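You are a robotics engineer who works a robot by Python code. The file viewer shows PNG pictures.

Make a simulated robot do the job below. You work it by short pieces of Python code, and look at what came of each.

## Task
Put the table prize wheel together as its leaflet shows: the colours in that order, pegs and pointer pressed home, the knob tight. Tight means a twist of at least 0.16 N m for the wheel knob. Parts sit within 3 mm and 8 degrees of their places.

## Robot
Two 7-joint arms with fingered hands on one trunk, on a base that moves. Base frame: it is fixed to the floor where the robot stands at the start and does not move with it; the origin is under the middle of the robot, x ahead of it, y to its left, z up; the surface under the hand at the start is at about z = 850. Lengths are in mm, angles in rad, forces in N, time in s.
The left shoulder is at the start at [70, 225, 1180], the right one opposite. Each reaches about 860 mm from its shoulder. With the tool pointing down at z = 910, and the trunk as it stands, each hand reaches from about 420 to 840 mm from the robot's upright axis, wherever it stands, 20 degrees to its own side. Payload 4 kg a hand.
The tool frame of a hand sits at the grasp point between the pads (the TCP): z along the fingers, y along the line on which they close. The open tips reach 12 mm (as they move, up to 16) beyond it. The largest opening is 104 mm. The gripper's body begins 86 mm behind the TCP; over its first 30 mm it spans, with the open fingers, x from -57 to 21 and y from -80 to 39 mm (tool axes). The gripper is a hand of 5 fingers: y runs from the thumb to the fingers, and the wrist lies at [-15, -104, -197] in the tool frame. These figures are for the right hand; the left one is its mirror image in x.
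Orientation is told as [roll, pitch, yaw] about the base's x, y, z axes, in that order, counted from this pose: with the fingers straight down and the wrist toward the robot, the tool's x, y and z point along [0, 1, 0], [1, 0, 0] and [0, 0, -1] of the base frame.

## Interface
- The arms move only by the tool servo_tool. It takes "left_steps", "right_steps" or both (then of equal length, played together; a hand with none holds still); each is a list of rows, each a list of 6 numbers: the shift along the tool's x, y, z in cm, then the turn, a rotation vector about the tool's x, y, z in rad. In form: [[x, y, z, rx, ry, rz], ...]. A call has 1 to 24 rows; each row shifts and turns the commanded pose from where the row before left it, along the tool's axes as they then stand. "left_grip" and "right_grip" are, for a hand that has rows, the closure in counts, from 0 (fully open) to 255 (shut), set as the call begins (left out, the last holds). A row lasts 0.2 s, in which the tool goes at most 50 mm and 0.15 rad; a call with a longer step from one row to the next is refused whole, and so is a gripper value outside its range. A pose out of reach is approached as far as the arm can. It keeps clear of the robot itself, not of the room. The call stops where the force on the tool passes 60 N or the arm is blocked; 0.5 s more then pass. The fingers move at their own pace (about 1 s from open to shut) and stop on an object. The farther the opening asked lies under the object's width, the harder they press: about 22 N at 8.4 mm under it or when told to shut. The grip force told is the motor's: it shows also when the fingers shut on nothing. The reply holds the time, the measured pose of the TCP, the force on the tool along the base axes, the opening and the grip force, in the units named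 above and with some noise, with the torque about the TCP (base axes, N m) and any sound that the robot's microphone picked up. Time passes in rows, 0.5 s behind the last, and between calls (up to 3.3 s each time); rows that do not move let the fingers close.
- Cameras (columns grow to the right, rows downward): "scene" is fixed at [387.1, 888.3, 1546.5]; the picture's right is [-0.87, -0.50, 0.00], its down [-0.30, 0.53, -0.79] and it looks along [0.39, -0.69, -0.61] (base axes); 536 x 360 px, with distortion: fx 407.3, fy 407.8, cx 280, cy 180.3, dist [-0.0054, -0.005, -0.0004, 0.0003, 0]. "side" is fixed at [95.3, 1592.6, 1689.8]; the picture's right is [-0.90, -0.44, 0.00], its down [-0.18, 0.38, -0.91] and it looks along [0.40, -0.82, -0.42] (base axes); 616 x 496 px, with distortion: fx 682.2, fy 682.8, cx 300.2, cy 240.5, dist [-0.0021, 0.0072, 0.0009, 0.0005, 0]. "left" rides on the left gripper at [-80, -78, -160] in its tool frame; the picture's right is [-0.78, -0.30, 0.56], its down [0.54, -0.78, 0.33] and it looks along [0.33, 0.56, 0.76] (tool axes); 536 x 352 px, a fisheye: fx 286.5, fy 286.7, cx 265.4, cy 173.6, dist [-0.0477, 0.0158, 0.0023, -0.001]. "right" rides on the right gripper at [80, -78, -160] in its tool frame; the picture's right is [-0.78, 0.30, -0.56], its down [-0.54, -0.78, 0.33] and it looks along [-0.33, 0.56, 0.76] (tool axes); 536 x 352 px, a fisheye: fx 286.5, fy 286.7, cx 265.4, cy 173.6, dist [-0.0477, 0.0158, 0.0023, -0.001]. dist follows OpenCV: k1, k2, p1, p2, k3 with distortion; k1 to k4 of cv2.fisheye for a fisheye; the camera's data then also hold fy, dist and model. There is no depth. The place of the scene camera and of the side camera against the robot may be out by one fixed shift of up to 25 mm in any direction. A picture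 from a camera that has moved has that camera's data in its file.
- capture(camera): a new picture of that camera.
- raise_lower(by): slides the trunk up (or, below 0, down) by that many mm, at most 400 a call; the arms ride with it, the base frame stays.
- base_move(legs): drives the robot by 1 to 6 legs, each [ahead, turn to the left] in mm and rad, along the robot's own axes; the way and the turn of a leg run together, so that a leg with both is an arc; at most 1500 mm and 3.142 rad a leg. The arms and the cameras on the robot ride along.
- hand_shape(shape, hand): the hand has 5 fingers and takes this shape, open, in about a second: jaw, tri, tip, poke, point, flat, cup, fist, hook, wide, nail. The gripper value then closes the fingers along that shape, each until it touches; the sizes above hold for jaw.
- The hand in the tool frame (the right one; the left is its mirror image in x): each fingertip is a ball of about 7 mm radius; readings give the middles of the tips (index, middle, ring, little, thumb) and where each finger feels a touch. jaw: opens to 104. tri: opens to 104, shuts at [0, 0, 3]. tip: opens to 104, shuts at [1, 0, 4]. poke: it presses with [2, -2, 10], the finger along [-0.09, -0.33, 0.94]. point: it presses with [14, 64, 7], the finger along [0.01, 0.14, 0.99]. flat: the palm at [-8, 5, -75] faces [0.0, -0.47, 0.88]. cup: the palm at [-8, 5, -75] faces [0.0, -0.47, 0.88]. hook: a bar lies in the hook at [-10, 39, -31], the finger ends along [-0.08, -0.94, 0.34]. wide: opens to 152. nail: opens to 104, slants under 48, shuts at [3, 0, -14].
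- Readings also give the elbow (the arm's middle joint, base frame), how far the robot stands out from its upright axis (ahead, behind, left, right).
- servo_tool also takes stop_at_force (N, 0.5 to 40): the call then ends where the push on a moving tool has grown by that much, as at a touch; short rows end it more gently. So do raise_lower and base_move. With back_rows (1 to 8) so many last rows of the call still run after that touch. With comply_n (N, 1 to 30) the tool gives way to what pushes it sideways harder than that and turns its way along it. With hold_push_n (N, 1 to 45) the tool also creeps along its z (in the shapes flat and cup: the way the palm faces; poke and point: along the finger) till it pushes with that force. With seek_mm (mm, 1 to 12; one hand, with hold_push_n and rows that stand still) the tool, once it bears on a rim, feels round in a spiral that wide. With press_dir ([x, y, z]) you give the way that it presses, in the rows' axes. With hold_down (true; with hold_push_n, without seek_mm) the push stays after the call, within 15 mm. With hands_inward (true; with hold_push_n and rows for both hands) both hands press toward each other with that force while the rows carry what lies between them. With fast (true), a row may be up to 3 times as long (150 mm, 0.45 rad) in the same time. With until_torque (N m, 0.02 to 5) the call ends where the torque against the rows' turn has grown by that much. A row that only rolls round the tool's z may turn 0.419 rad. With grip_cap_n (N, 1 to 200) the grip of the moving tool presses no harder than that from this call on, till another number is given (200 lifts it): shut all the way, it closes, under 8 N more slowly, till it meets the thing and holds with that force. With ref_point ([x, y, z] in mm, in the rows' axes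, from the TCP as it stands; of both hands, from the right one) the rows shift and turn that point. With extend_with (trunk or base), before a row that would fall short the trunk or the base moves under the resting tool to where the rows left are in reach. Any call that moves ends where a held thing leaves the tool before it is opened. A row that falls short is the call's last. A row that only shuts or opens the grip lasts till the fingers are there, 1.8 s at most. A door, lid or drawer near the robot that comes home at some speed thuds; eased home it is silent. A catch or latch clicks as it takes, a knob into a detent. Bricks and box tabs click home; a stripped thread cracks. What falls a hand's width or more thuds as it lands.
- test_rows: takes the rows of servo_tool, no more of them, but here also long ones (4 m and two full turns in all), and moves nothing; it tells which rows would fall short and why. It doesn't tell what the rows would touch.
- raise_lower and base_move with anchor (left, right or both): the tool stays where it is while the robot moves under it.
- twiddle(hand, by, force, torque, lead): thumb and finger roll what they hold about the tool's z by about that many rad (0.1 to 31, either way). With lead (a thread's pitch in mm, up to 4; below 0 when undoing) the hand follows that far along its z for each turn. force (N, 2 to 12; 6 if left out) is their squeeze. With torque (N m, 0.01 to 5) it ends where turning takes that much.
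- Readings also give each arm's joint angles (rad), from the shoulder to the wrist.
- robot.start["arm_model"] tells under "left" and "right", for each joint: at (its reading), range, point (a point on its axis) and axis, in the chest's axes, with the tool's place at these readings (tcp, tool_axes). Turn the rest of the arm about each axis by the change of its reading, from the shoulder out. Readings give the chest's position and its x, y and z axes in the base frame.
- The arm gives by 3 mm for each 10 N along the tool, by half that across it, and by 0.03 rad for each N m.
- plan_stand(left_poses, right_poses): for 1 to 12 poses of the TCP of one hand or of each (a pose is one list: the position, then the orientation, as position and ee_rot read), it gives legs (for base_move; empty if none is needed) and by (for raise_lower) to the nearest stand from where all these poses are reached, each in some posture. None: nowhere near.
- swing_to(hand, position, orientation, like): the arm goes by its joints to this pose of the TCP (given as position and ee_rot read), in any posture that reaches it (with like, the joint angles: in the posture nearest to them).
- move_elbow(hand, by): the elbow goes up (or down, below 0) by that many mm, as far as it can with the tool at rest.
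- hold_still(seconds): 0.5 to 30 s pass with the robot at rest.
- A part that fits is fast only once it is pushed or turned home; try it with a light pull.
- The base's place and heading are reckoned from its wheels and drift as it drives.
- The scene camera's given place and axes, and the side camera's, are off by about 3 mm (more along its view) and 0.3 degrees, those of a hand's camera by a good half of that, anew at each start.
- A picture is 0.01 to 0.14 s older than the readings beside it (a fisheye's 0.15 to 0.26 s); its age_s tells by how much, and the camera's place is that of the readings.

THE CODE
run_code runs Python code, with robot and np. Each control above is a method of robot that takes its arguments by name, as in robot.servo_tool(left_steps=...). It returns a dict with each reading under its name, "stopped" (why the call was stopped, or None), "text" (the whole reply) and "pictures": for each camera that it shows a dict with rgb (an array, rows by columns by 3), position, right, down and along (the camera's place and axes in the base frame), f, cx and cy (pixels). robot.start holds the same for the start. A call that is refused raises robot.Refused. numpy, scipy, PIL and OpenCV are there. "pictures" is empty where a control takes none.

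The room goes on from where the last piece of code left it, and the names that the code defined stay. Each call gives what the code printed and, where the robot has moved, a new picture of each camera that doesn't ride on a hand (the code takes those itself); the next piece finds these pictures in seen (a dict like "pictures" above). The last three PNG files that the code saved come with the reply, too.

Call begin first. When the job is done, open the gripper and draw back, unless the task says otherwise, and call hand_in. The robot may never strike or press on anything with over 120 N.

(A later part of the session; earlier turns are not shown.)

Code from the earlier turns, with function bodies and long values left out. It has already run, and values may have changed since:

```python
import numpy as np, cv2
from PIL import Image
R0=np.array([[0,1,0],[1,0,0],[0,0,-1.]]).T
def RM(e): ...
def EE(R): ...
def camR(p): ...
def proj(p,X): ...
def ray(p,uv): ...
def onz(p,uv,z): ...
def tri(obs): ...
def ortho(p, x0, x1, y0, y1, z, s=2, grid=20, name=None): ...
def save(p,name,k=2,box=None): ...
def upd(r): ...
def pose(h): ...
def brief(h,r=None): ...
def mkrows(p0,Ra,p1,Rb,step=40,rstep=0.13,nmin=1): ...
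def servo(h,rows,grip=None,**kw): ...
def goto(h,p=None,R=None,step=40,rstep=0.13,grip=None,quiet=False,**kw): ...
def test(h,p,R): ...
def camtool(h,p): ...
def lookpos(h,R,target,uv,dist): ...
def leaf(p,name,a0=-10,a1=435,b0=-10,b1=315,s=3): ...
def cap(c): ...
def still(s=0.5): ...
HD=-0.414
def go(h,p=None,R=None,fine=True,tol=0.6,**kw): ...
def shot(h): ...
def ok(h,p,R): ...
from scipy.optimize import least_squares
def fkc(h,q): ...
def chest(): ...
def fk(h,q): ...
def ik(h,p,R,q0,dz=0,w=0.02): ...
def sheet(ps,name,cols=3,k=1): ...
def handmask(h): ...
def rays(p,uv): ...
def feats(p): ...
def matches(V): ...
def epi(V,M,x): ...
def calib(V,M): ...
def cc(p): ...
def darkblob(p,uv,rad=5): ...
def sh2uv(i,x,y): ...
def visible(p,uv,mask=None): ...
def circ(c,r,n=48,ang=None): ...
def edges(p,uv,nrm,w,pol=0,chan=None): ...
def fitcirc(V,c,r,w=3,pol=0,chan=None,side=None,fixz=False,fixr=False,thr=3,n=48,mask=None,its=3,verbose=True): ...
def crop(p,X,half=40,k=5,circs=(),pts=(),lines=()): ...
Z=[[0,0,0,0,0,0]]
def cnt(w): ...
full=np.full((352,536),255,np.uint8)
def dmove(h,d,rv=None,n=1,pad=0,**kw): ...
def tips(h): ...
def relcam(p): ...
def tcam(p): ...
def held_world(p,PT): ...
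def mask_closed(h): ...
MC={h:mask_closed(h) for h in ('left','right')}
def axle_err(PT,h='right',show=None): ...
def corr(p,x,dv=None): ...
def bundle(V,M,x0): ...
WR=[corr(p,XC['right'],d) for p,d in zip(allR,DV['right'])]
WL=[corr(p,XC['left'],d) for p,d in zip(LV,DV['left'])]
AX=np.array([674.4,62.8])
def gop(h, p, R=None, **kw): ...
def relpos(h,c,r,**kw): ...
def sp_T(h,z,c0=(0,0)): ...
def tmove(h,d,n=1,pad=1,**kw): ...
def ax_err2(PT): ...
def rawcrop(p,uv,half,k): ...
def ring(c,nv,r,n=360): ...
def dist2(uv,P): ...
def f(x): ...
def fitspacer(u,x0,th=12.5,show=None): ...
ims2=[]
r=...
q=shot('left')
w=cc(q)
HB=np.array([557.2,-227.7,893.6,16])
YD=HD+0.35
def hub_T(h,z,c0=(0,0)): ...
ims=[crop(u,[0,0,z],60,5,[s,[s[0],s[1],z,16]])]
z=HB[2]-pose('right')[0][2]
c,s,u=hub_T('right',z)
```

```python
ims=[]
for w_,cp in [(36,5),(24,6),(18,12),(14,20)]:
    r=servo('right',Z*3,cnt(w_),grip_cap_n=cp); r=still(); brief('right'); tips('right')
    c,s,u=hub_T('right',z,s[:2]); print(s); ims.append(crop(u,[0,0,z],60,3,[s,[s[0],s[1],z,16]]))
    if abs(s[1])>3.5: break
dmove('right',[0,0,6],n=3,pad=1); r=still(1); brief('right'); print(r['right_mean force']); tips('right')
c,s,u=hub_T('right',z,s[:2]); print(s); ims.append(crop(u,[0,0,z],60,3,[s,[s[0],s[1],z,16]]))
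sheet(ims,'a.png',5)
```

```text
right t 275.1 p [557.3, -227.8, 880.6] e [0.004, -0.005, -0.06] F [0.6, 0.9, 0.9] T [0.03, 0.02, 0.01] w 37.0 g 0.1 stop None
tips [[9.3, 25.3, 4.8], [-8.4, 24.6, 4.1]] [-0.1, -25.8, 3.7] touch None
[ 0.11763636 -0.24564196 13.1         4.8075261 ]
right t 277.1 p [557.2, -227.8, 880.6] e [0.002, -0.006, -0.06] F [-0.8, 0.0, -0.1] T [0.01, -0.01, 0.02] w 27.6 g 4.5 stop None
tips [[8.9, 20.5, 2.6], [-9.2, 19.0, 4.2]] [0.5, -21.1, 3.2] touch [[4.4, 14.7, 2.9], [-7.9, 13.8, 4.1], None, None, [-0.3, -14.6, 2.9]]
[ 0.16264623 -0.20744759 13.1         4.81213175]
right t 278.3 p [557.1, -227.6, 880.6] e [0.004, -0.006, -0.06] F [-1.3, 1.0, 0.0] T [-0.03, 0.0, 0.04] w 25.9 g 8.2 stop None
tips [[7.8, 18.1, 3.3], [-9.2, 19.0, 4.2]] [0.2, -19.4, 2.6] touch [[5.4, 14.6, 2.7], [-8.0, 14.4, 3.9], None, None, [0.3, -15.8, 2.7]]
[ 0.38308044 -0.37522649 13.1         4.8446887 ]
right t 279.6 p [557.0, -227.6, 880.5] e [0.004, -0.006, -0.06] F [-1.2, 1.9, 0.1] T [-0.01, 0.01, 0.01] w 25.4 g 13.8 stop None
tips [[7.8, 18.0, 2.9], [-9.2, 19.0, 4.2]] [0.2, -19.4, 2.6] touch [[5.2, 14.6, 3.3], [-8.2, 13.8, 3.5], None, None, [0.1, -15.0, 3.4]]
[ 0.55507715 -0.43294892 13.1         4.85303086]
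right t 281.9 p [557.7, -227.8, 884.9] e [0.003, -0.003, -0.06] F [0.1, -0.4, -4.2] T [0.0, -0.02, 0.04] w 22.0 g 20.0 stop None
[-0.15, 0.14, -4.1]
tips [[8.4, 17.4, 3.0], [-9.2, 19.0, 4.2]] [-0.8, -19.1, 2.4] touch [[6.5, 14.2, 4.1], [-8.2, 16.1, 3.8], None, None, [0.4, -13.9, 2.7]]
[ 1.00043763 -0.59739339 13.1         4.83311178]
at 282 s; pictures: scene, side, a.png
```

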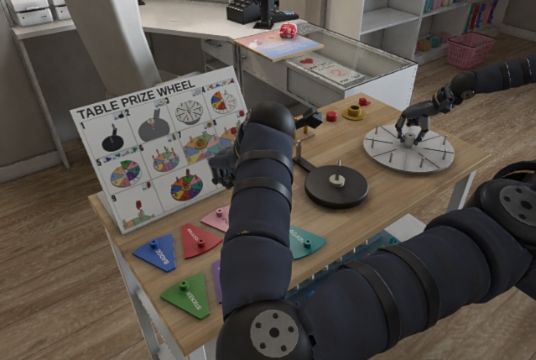

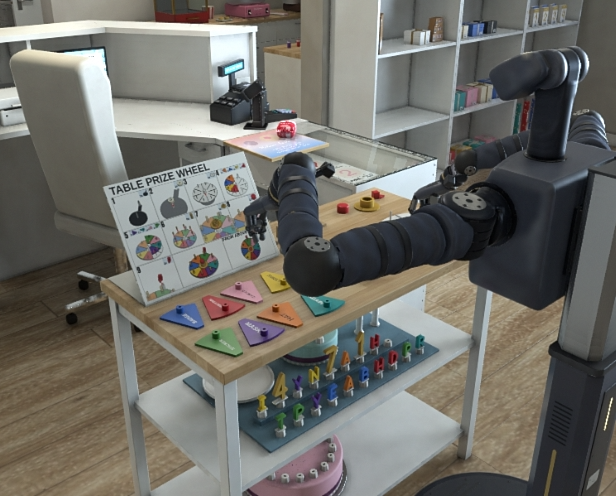

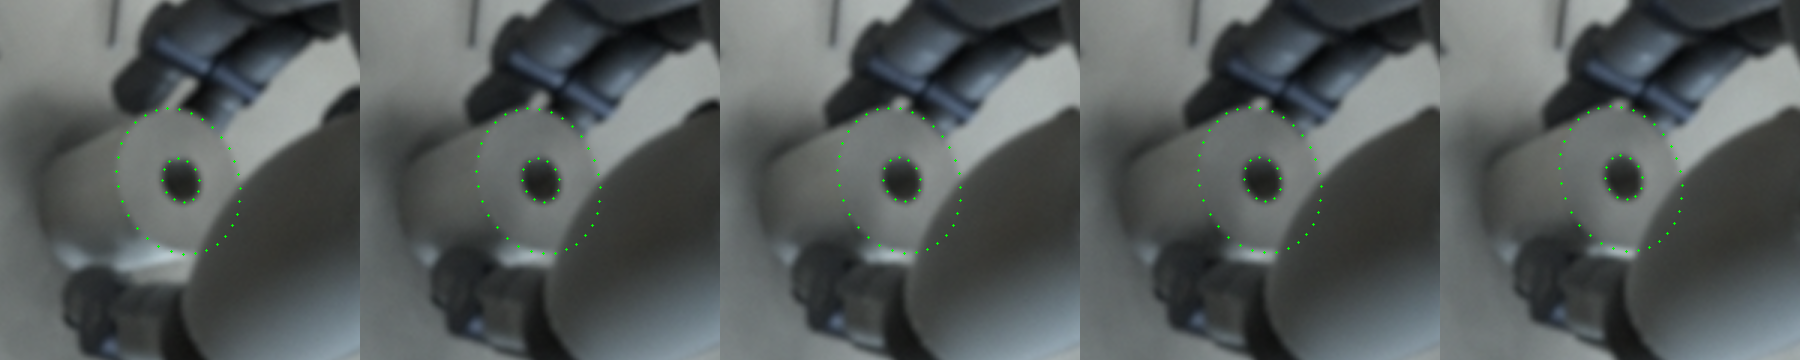

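```python
dmove('right',[0,0,105],n=8,pad=1); r=still(1); brief('right'); print(r['right_mean force'])
def fitring3(u,c,nv,r,mask,w=4,pol=-1,chan=None,extra=None,n=180,thr=3):
    x=np.r_[c,nv[0]/nv[2],nv[1]/nv[2]].astype(float)
    def P(x):
        v=np.array([x[3],x[4],1]); v/=np.linalg.norm(v); return ring(x[:3],v,r,n+1)[:-1],v
    for it in range(3):
        uv=proj(u,P(x)[0]); tg=np.roll(uv,-1,0)-np.roll(uv,1,0); nn=np.stack([tg[:,1],-tg[:,0]],1); nn/=np.linalg.norm(nn,axis=1)[:,None]+1e-9
        nn*=np.sign(((uv-proj(u,x[:3]))*nn).sum(1))[:,None]; m=visible(u,uv,mask)
        e,st=edges(u,uv[m],nn[m],w if it==0 else 2,pol,chan); g=st>thr; idx=np.where(m)[0][g]; e=e[g]; N=nn[m][g]
        def f(x):
            p,v=P(x); res=((proj(u,p[idx])-e)*N).sum(1)
            return np.r_[res,extra(x[:3],v)] if extra else res
        s=least_squares(f,x,loss='soft_l1',f_scale=0.3); x=s.x
    return x,len(idx),np.median(abs(s.fun)),P(x)[0]
def disc_T():
    c,s,u=hub_T('right',13.1,(1,-0.5)); uvh=proj(u,s[:3])
    x,n,med,P=fitring3(u,[0.5,-0.5,-24.2],[0,0,1],135.1,MC['right'],w=6,chan=[-1,0,1.3],extra=lambda c,v:np.r_[(proj(u,c+37.3*v)-uvh)*4,(c[2]+24.2)*1.0])
    print('hubtop',s.round(2),'disc',x.round(4),n,med); return x,u,P
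x,u,P=disc_T()
im=np.ascontiguousarray(cv2.resize(u['rgb'],None,fx=2,fy=2,interpolation=cv2.INTER_CUBIC))
for a in proj(u,P): 
    if a[0]>0: cv2.circle(im,(int(a[0]*2+1),int(a[1]*2+1)),1,(0,255,0),-1)
Image.fromarray(im).save('a.png')
```

```text
right t 284.8 p [558.1, -230.1, 990.9] e [0.003, -0.003, -0.06] F [0.6, -0.2, -3.6] T [-0.01, -0.02, 0.05] w 22.0 g 20.6 stop None
[0.08, 0.13, -3.71]
hubtop [ 1.03 -0.76 13.1   4.78] disc [ 6.89600e-01 -1.12780e+00 -2.49141e+01  1.68000e-02 -7.00000e-04] 90 0.13221286687692413
at 285 s; pictures: scene, side, a.png
```

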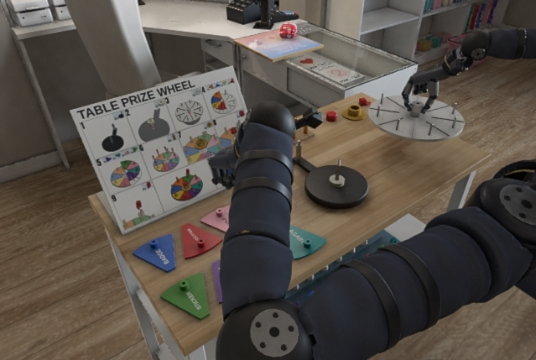

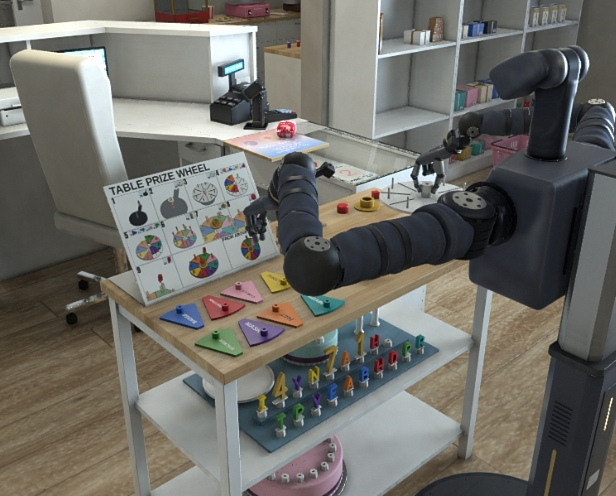

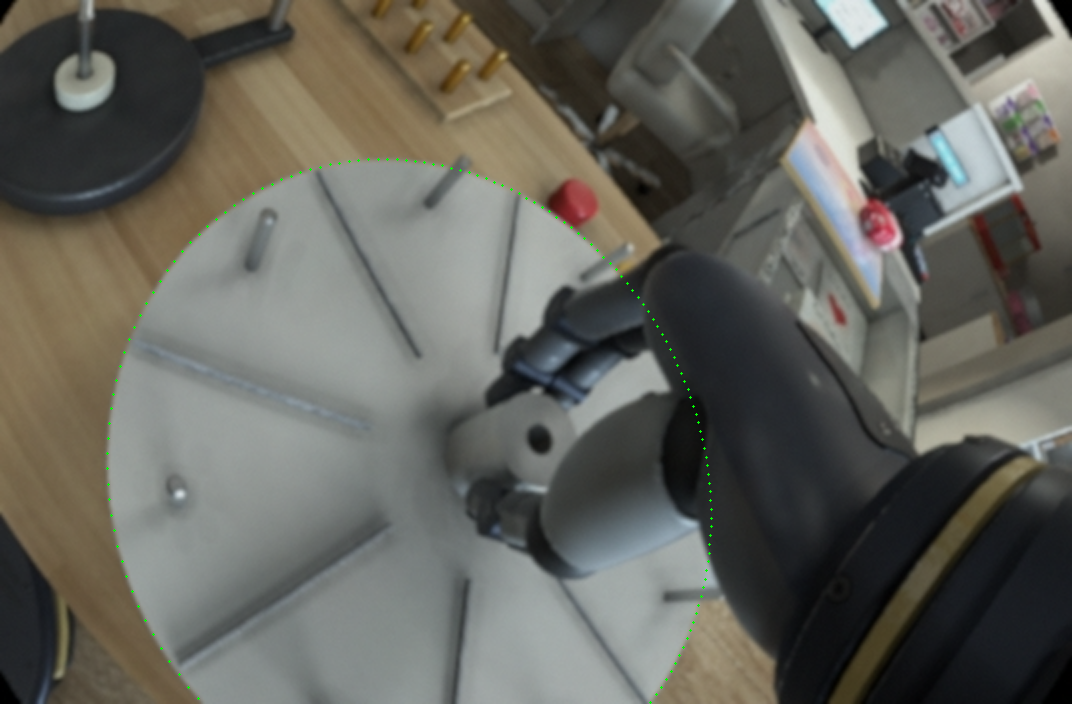

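```python
def Rw(h): return pose(h)[1]@R0
def tw(h,PT): return pose(h)[0]+Rw(h)@np.asarray(PT,float)
nT=np.array([x[3],x[4],1]); mouth=x[:3]-6*nT
e=[x[4],-x[3],-0.298]
Rt=RM(e); pt=np.r_[AX,960]-Rt@R0@mouth
gop('right',pt,e,step=25,rstep=0.05); brief('right')
x,u,P=disc_T(); nT=np.array([x[3],x[4],1]); mouth=x[:3]-6*nT
def meas(h,PT):
    q=shot(h); return held_world(q,PT)
for k in range(3):
    m=meas('right',mouth); nw=Rw('right')@nT; print(m.round(2),nw.round(4))
    dmove('right',[(AX[0]-m[0])*(1 if k==0 else .6),(AX[1]-m[1])*(1 if k==0 else .6),-4],rv=np.cross(nw,[0,0,1])*(k==0),n=2,pad=1); still()
m=meas('right',mouth); print(m.round(2),(Rw('right')@nT).round(4)); brief('right')
```

```text
right t 288.6 p [671.6, 66.7, 990.3] e [-0.001, -0.012, -0.298] F [-0.3, -0.2, -3.8] T [0.0, -0.01, 0.0] w 22.0 g 20.7 stop None
hubtop [ 0.99 -1.24 13.1   4.73] disc [ 6.92000e-01 -1.28340e+00 -2.49532e+01  1.81000e-02 -9.70000e-03] 86 0.13256644219802083
[673.17  65.04 959.71] [ 0.0033 -0.0102  1.0002]
[674.72  61.16 956.4 ] [ 3.0000e-04 -3.0000e-03  1.0002e+00]
[674.83  62.75 952.41] [-0.     -0.0039  1.0002]
[673.69  61.65 948.71] [-1.0000e-03 -3.6000e-03  1.0002e+00]
right t 292.2 p [671.8, 63.0, 979.7] e [-0.006, -0.018, -0.299] F [0.3, 0.6, -3.9] T [-0.02, 0.05, 0.01] w 21.5 g 20.3 stop None
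at 292 s; pictures: scene, side
```

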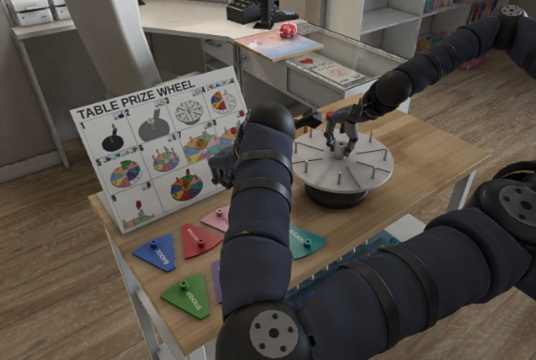

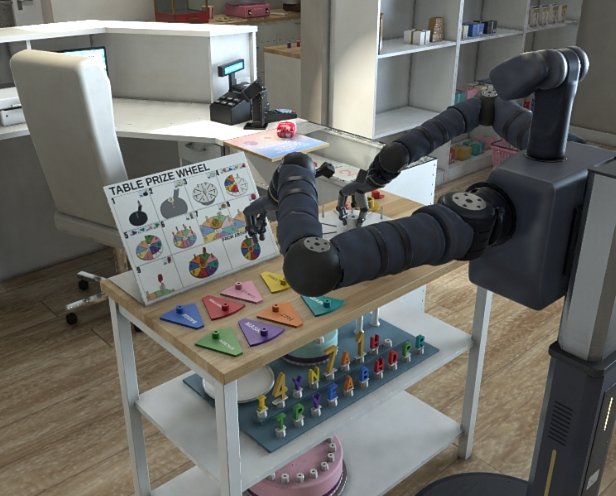

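```python
dmove('right',[0.2,0.6,-3],n=2,pad=1)
r=dmove('right',[0,0,-24],n=16,stop_at_force=2.5); print(r['stopped']); r=still(); brief('right'); print(r['right_mean force'],meas('right',mouth))
x,u,P=disc_T()
```

```text
stopped in row 16 (right hand): the force on the tool changed by as much as was asked; the commanded pose now lies on the row's line, as far along as the tool got
right t 297.6 p [674.4, 63.9, 952.0] e [-0.006, -0.016, -0.295] F [-1.7, 1.4, -3.9] T [0.04, 0.04, -0.05] w 21.8 g 20.1 stop None
[-2.06, 1.39, -3.4] [675.24097494  62.62089516 921.22112792]
hubtop [ 0.1  -1.1  13.1   4.72] disc [-2.16000e-01 -1.58510e+00 -2.50353e+01  1.97000e-02  9.00000e-04] 92 0.10785366103604407
at 298 s; pictures: scene, side
```

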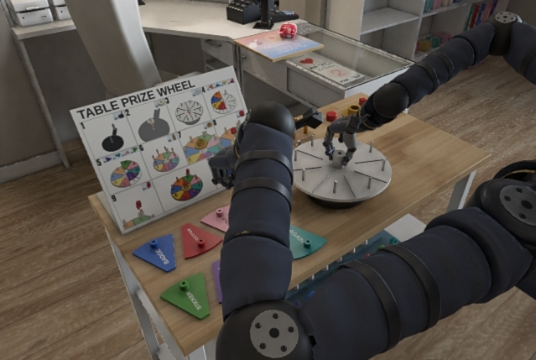

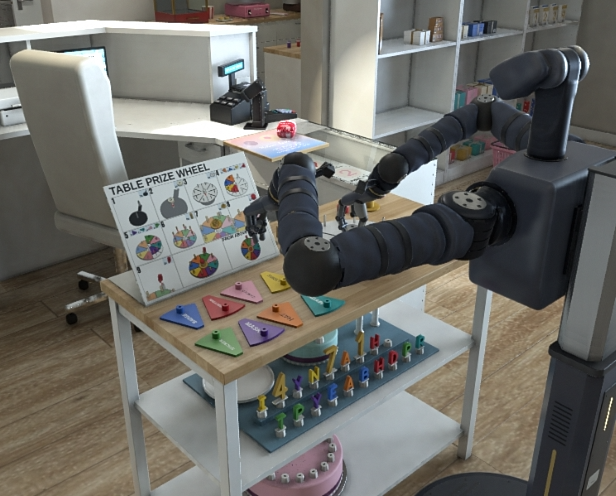

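```python
def mf(h,s=0.6): r=still(s); return np.array(r[h+'_mean force'])
for k in range(6):
    F=mf('right'); m=meas('right',mouth); print(F,m.round(1))
    if F[2]>-1 and m[2]<888: break
    dz=-min(10,max(m[2]-882,2))
    r=dmove('right',[F[0]*0.35,F[1]*0.35,dz],n=6,stop_at_force=4.5); print(r['stopped'])
brief('right'); x,u,P=disc_T(); save(u,'a.png')
```

```text
[-1.81  1.64 -3.8 ] [675.2  62.9 921.2]
None
[ 1.06  1.8  -3.36] [674.8  63.  911.4]
None
[ 1.25  1.96 -3.33] [674.2  63.2 900.4]
None
[-2.09 -1.58 -4.43] [675.4  63.7 890.2]
stopped in row 6 (right hand): the force on the tool changed by as much as was asked; the commanded pose now lies on the row's line, as far along as the tool got
[-1.15 -0.23 -1.67] [675.3  63.  885.1]
stopped in row 6 (right hand): the force on the tool changed by as much as was asked; the commanded pose now lies on the row's line, as far along as the tool got
[ 0.13 -0.18 -1.11] [674.9  64.4 885.5]
stopped in row 6 (right hand): the force on the tool changed by as much as was asked; the commanded pose now lies on the row's line, as far along as the tool got
right t 312.8 p [673.7, 66.1, 916.5] e [-0.012, -0.022, -0.297] F [-0.4, 0.9, -1.0] T [0.02, 0.03, 0.04] w 21.9 g 20.0 stop stopped in row 6 (right hand): the force on the tool changed by as much as was asked; the commanded pose now lies on the row's line, as far along as the tool got
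hubtop [ 0.32 -3.27 13.1   5.61] disc [-2.29800e-01 -3.02770e+00 -2.48766e+01  2.28000e-02 -1.62000e-02] 94 0.12770531178317826
at 313 s; pictures: scene, side, a.png
```

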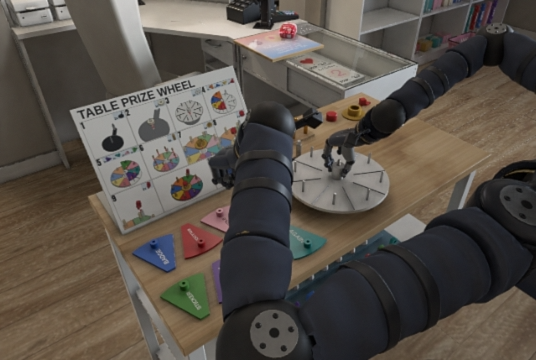

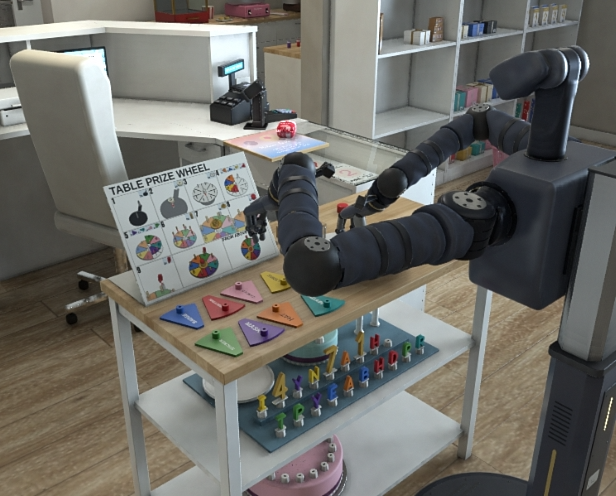

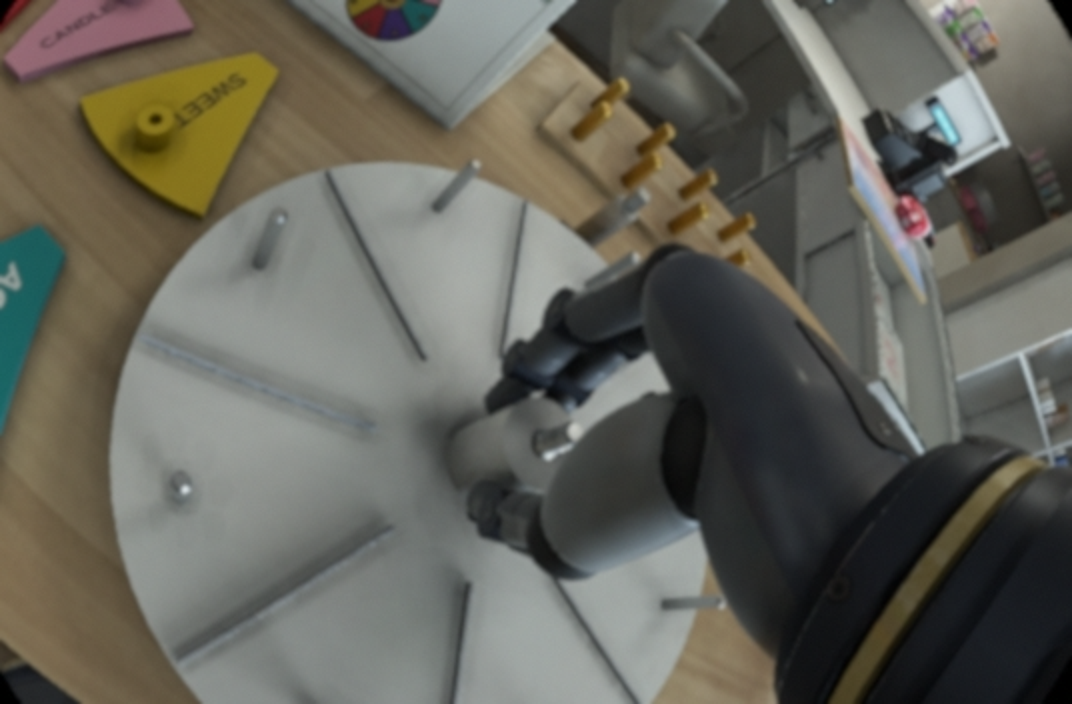

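```python
servo('right',Z*3,cnt(34),grip_cap_n=5); servo('right',Z*3,cnt(56)); brief('right')
dmove('right',[0,0,75],n=5,pad=1); still()
DVW=[shot('right')]
servo('right',Z,0)
gop('right',[690,-10,1010],[0,0,HD+0.6]); DVW.append(shot('right'))
gop('right',[670,40,1010],[0,0,HD-0.7]); DVW.append(shot('right'))
gop('right',[560,-230,1060],[0,0,HD])
for p in DVW: D_=fitcirc([cc(p)],[AX[0],AX[1],891.3],135.1,w=4,pol=-1,chan=[-1,0,1.3],side='far',n=120,fixz=True,fixr=True)
D_=fitcirc([cc(p) for p in DVW],[AX[0],AX[1],891.3],135.1,w=4,pol=-1,chan=[-1,0,1.3],side='far',n=120,fixr=True)
sheet([ortho(cc(p),520,850,-100,230,891.3,1.8,20) for p in DVW],'a.png',3)
```

```text
right t 315.6 p [674.0, 66.2, 916.3] e [-0.012, -0.022, -0.297] F [0.6, -0.4, 0.1] T [0.01, -0.04, -0.02] w 53.8 g 0.2 stop None
[673.2   63.38 891.3  135.1 ] n 64 views 1 med 0.15
[673.74  62.99 891.3  135.1 ] n 99 views 1 med 0.12
[672.77  62.47 891.3  135.1 ] n 73 views 1 med 0.1
[673.4   63.01 891.21 135.1 ] n 234 views 3 med 0.3
at 331 s; pictures: scene, side, a.png
```

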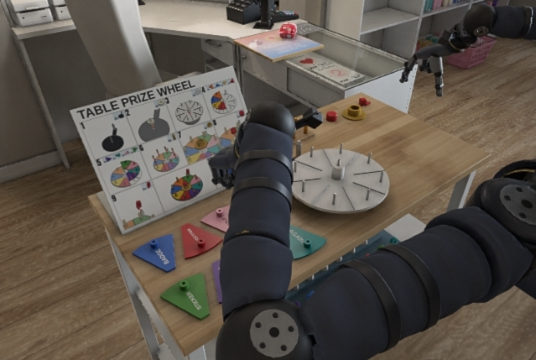

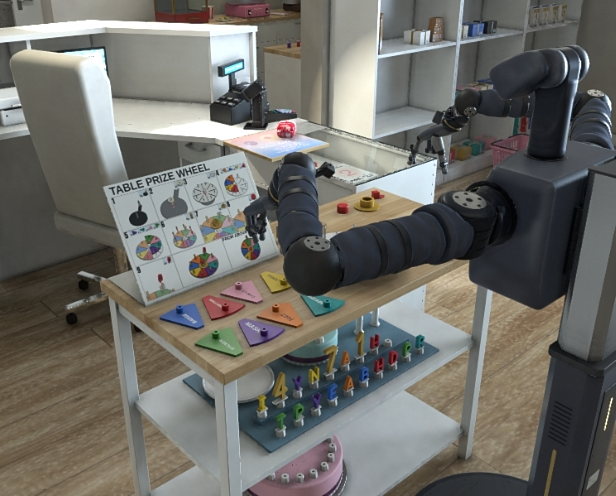

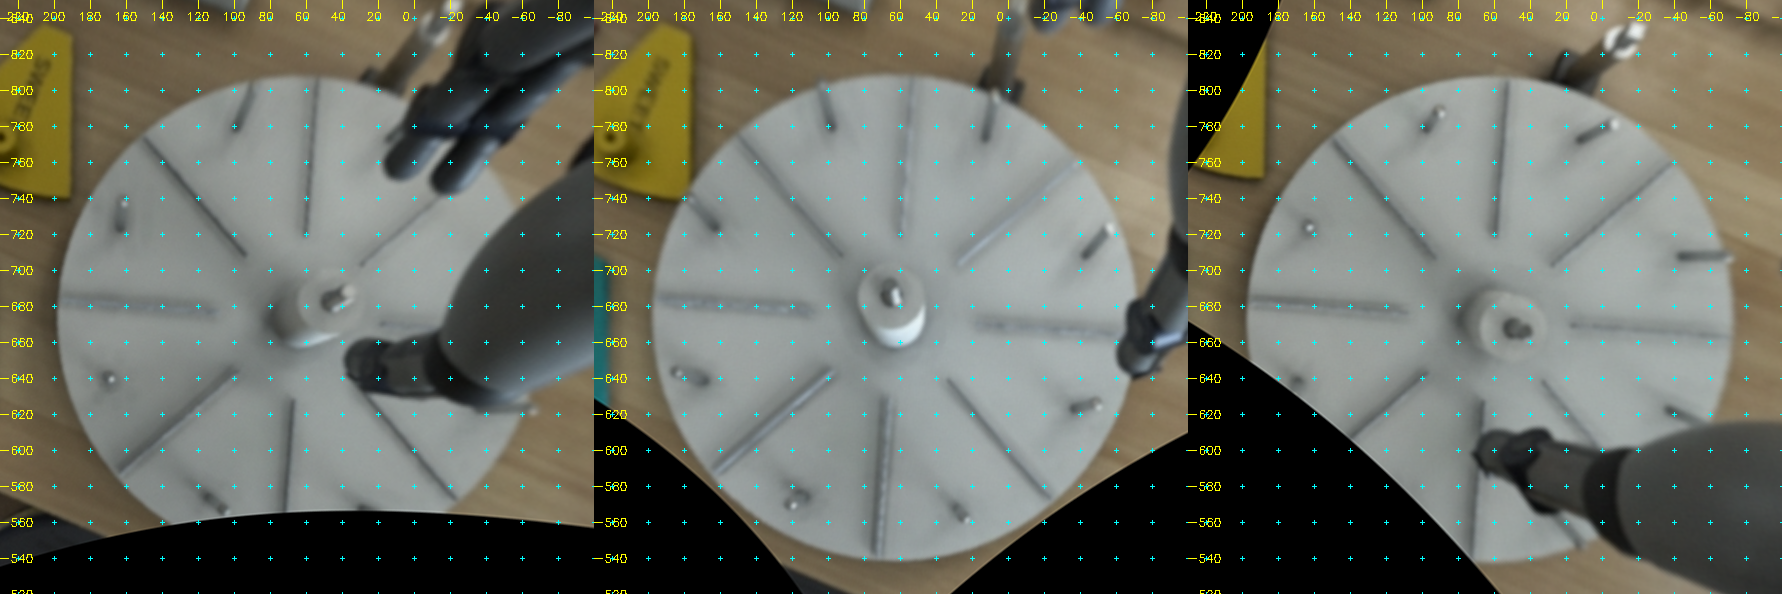

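```python
seeds={'orange':{0:(413,172),1:(1046,179),3:(394,593),4:(841,610),5:(1415,565),6:(341,989)},
'blue':{1:(863,145),2:(1502,147),3:(326,450)},
'yellow':{0:(433,81),3:(500,543),4:(881,504),5:(1367,487),8:(1327,909)},
'red':{0:(320,160),1:(948,153),2:(1551,231),3:(355,507)},
'purple':{0:(374,262),1:(1004,274),3:(308,614),5:(1451,652),6:(429,1030)},
'teal':{0:(513,166),3:(450,687),4:(945,617),5:(1479,481),6:(349,879)},
'pink':{0:(351,92),1:(974,87),3:(433,472),5:(1316,553)},
'green':{0:(292,249),1:(907,255),2:(1444,269),3:(275,545)}}
SEC={}
for n,D in seeds.items():
    X,res=tri([(WL[i],darkblob(WL[i],sh2uv(i,*xy),3.5)) for i,xy in D.items()]); SEC[n]=X; print(n,X.round(1),np.abs(res).max())
sheet([crop(WL[i],SEC[n]-[0,0,6],22,9,[[*SEC[n],9],[*SEC[n][:2],854,9]]) for n,i in [('teal',4),('teal',5),('orange',3),('orange',6),('yellow',3),('pink',3),('green',2),('red',2)]],'a.png',4)
ortho(WL[3],600,1000,170,600,854,2.5,20,'b.png');
```

```text
orange [746.7 361.  868. ] 0.1
blue [963.2 461.  842.1] 3.0
yellow [790.  238.2 858.4] 4.3
red [856.6 407.8 868.3] 0.1
purple [723.2 464.3 867.4] 0.3
teal [646.5 290.9 867.9] 0.2
pink [883.9 305.2 854.4] 4.9
green [813.8 518.9 868.2] 0.3
at 331 s; pictures: a.png, b.png
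```

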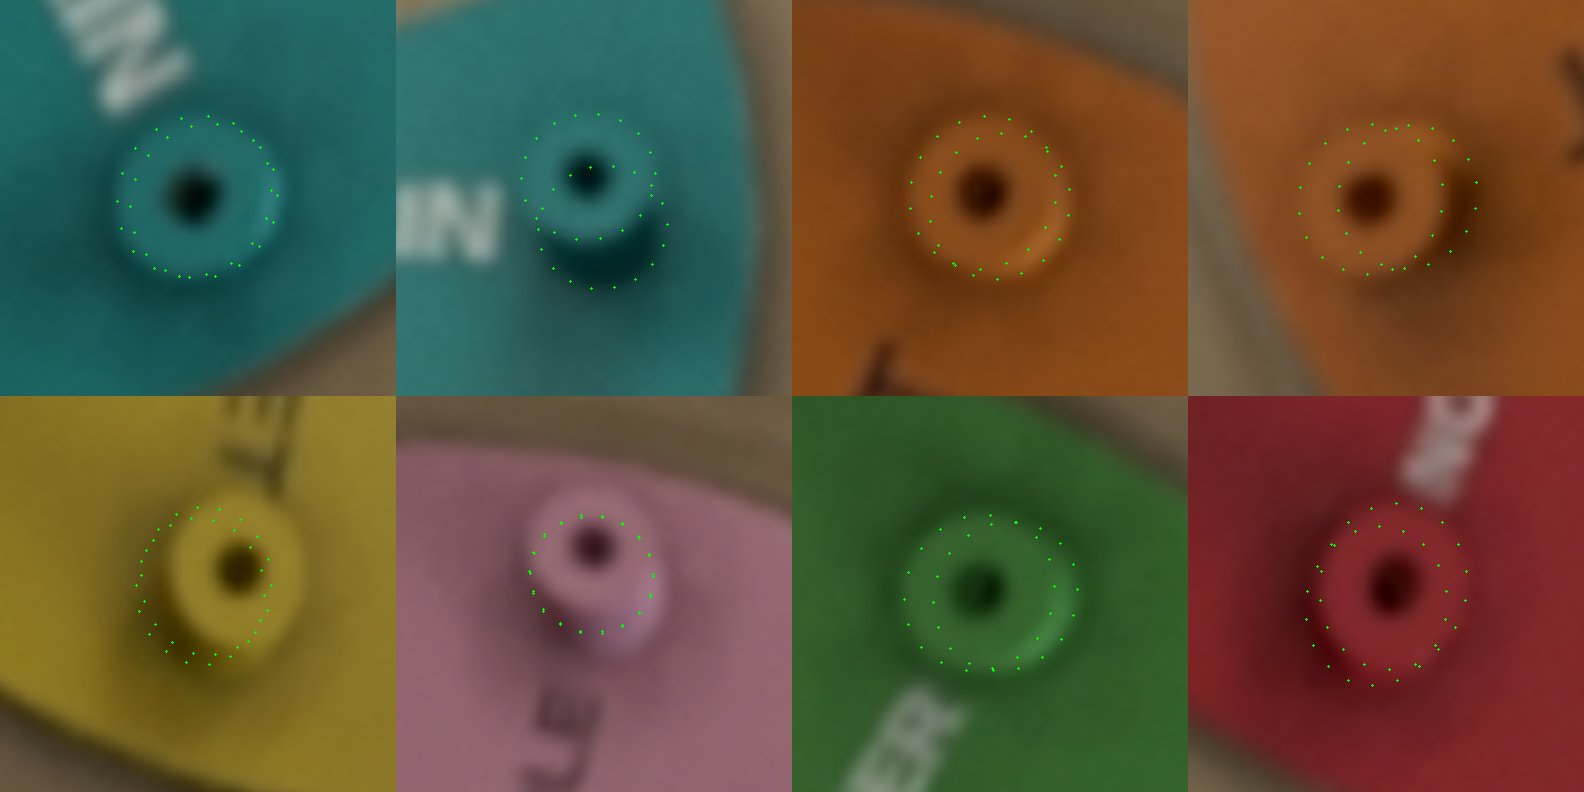

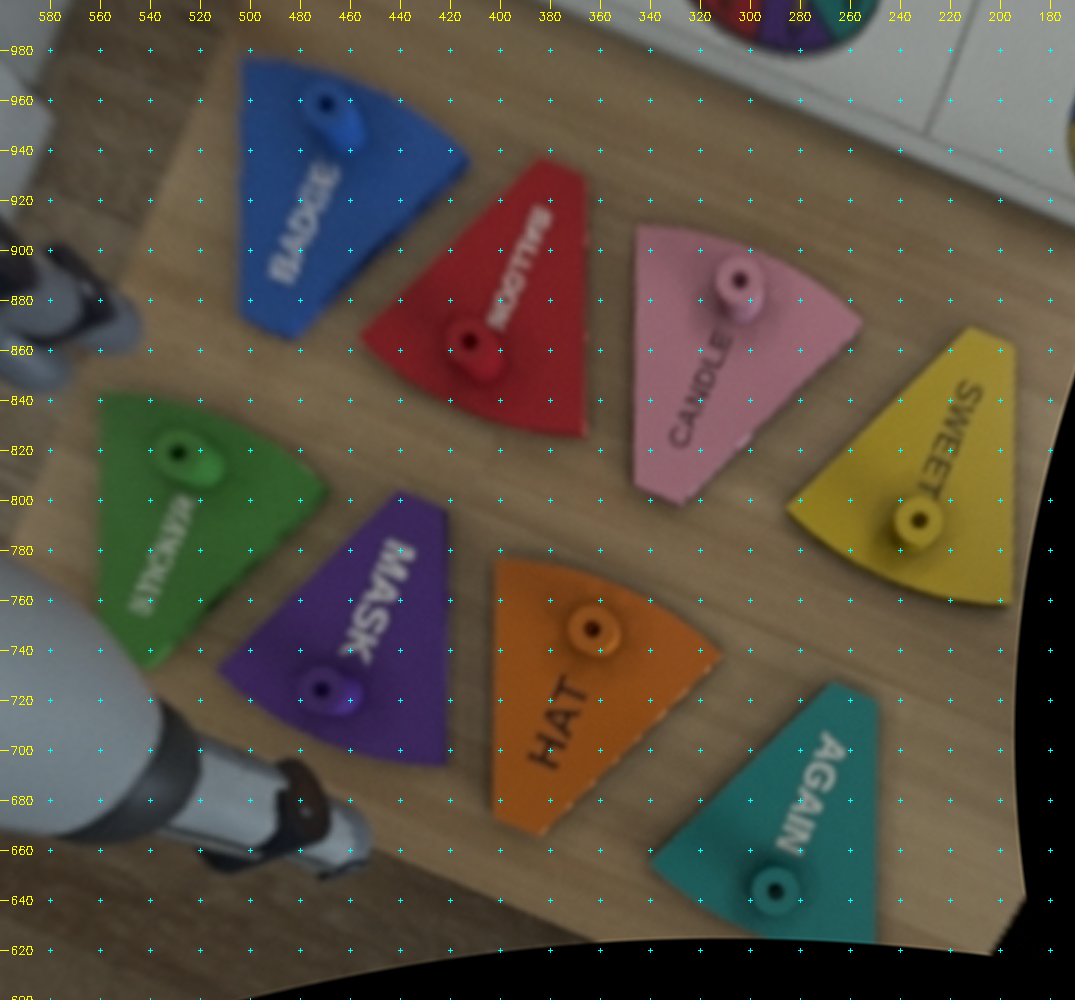

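```python
WD=[cc(p) for p in DVW]
DC=np.array([673.6,62.9]); DZ=891.3; TH=-0.473; RP=112.
def pinxy(k,th=None,c=None):
    a=(TH if th is None else th)+k*np.pi/4; return (DC if c is None else c)+RP*np.array([np.cos(a),np.sin(a)])
ims=[]
for p,ks in ((WD[0],(1,2,3,4)),(WD[1],(0,1,2,7)),(WD[2],(0,1,2,7))):
    for k in ks:
        xy=pinxy(k); ims.append(crop(p,[*xy,DZ+15],22,9,[[*xy,DZ,2.5],[*xy,DZ+30,2.5]]))
sheet(ims,'a.png',4)
sheet([rawcrop(u,(133,120),28,10),rawcrop(u,(228,95),28,10),rawcrop(u,(175,105),28,10),rawcrop(u,(180,270),28,10),rawcrop(u,(170,208),28,10),rawcrop(u,(90,322),28,10)],'b.png',3)
```

```text
at 331 s; pictures: a.png, b.png
```

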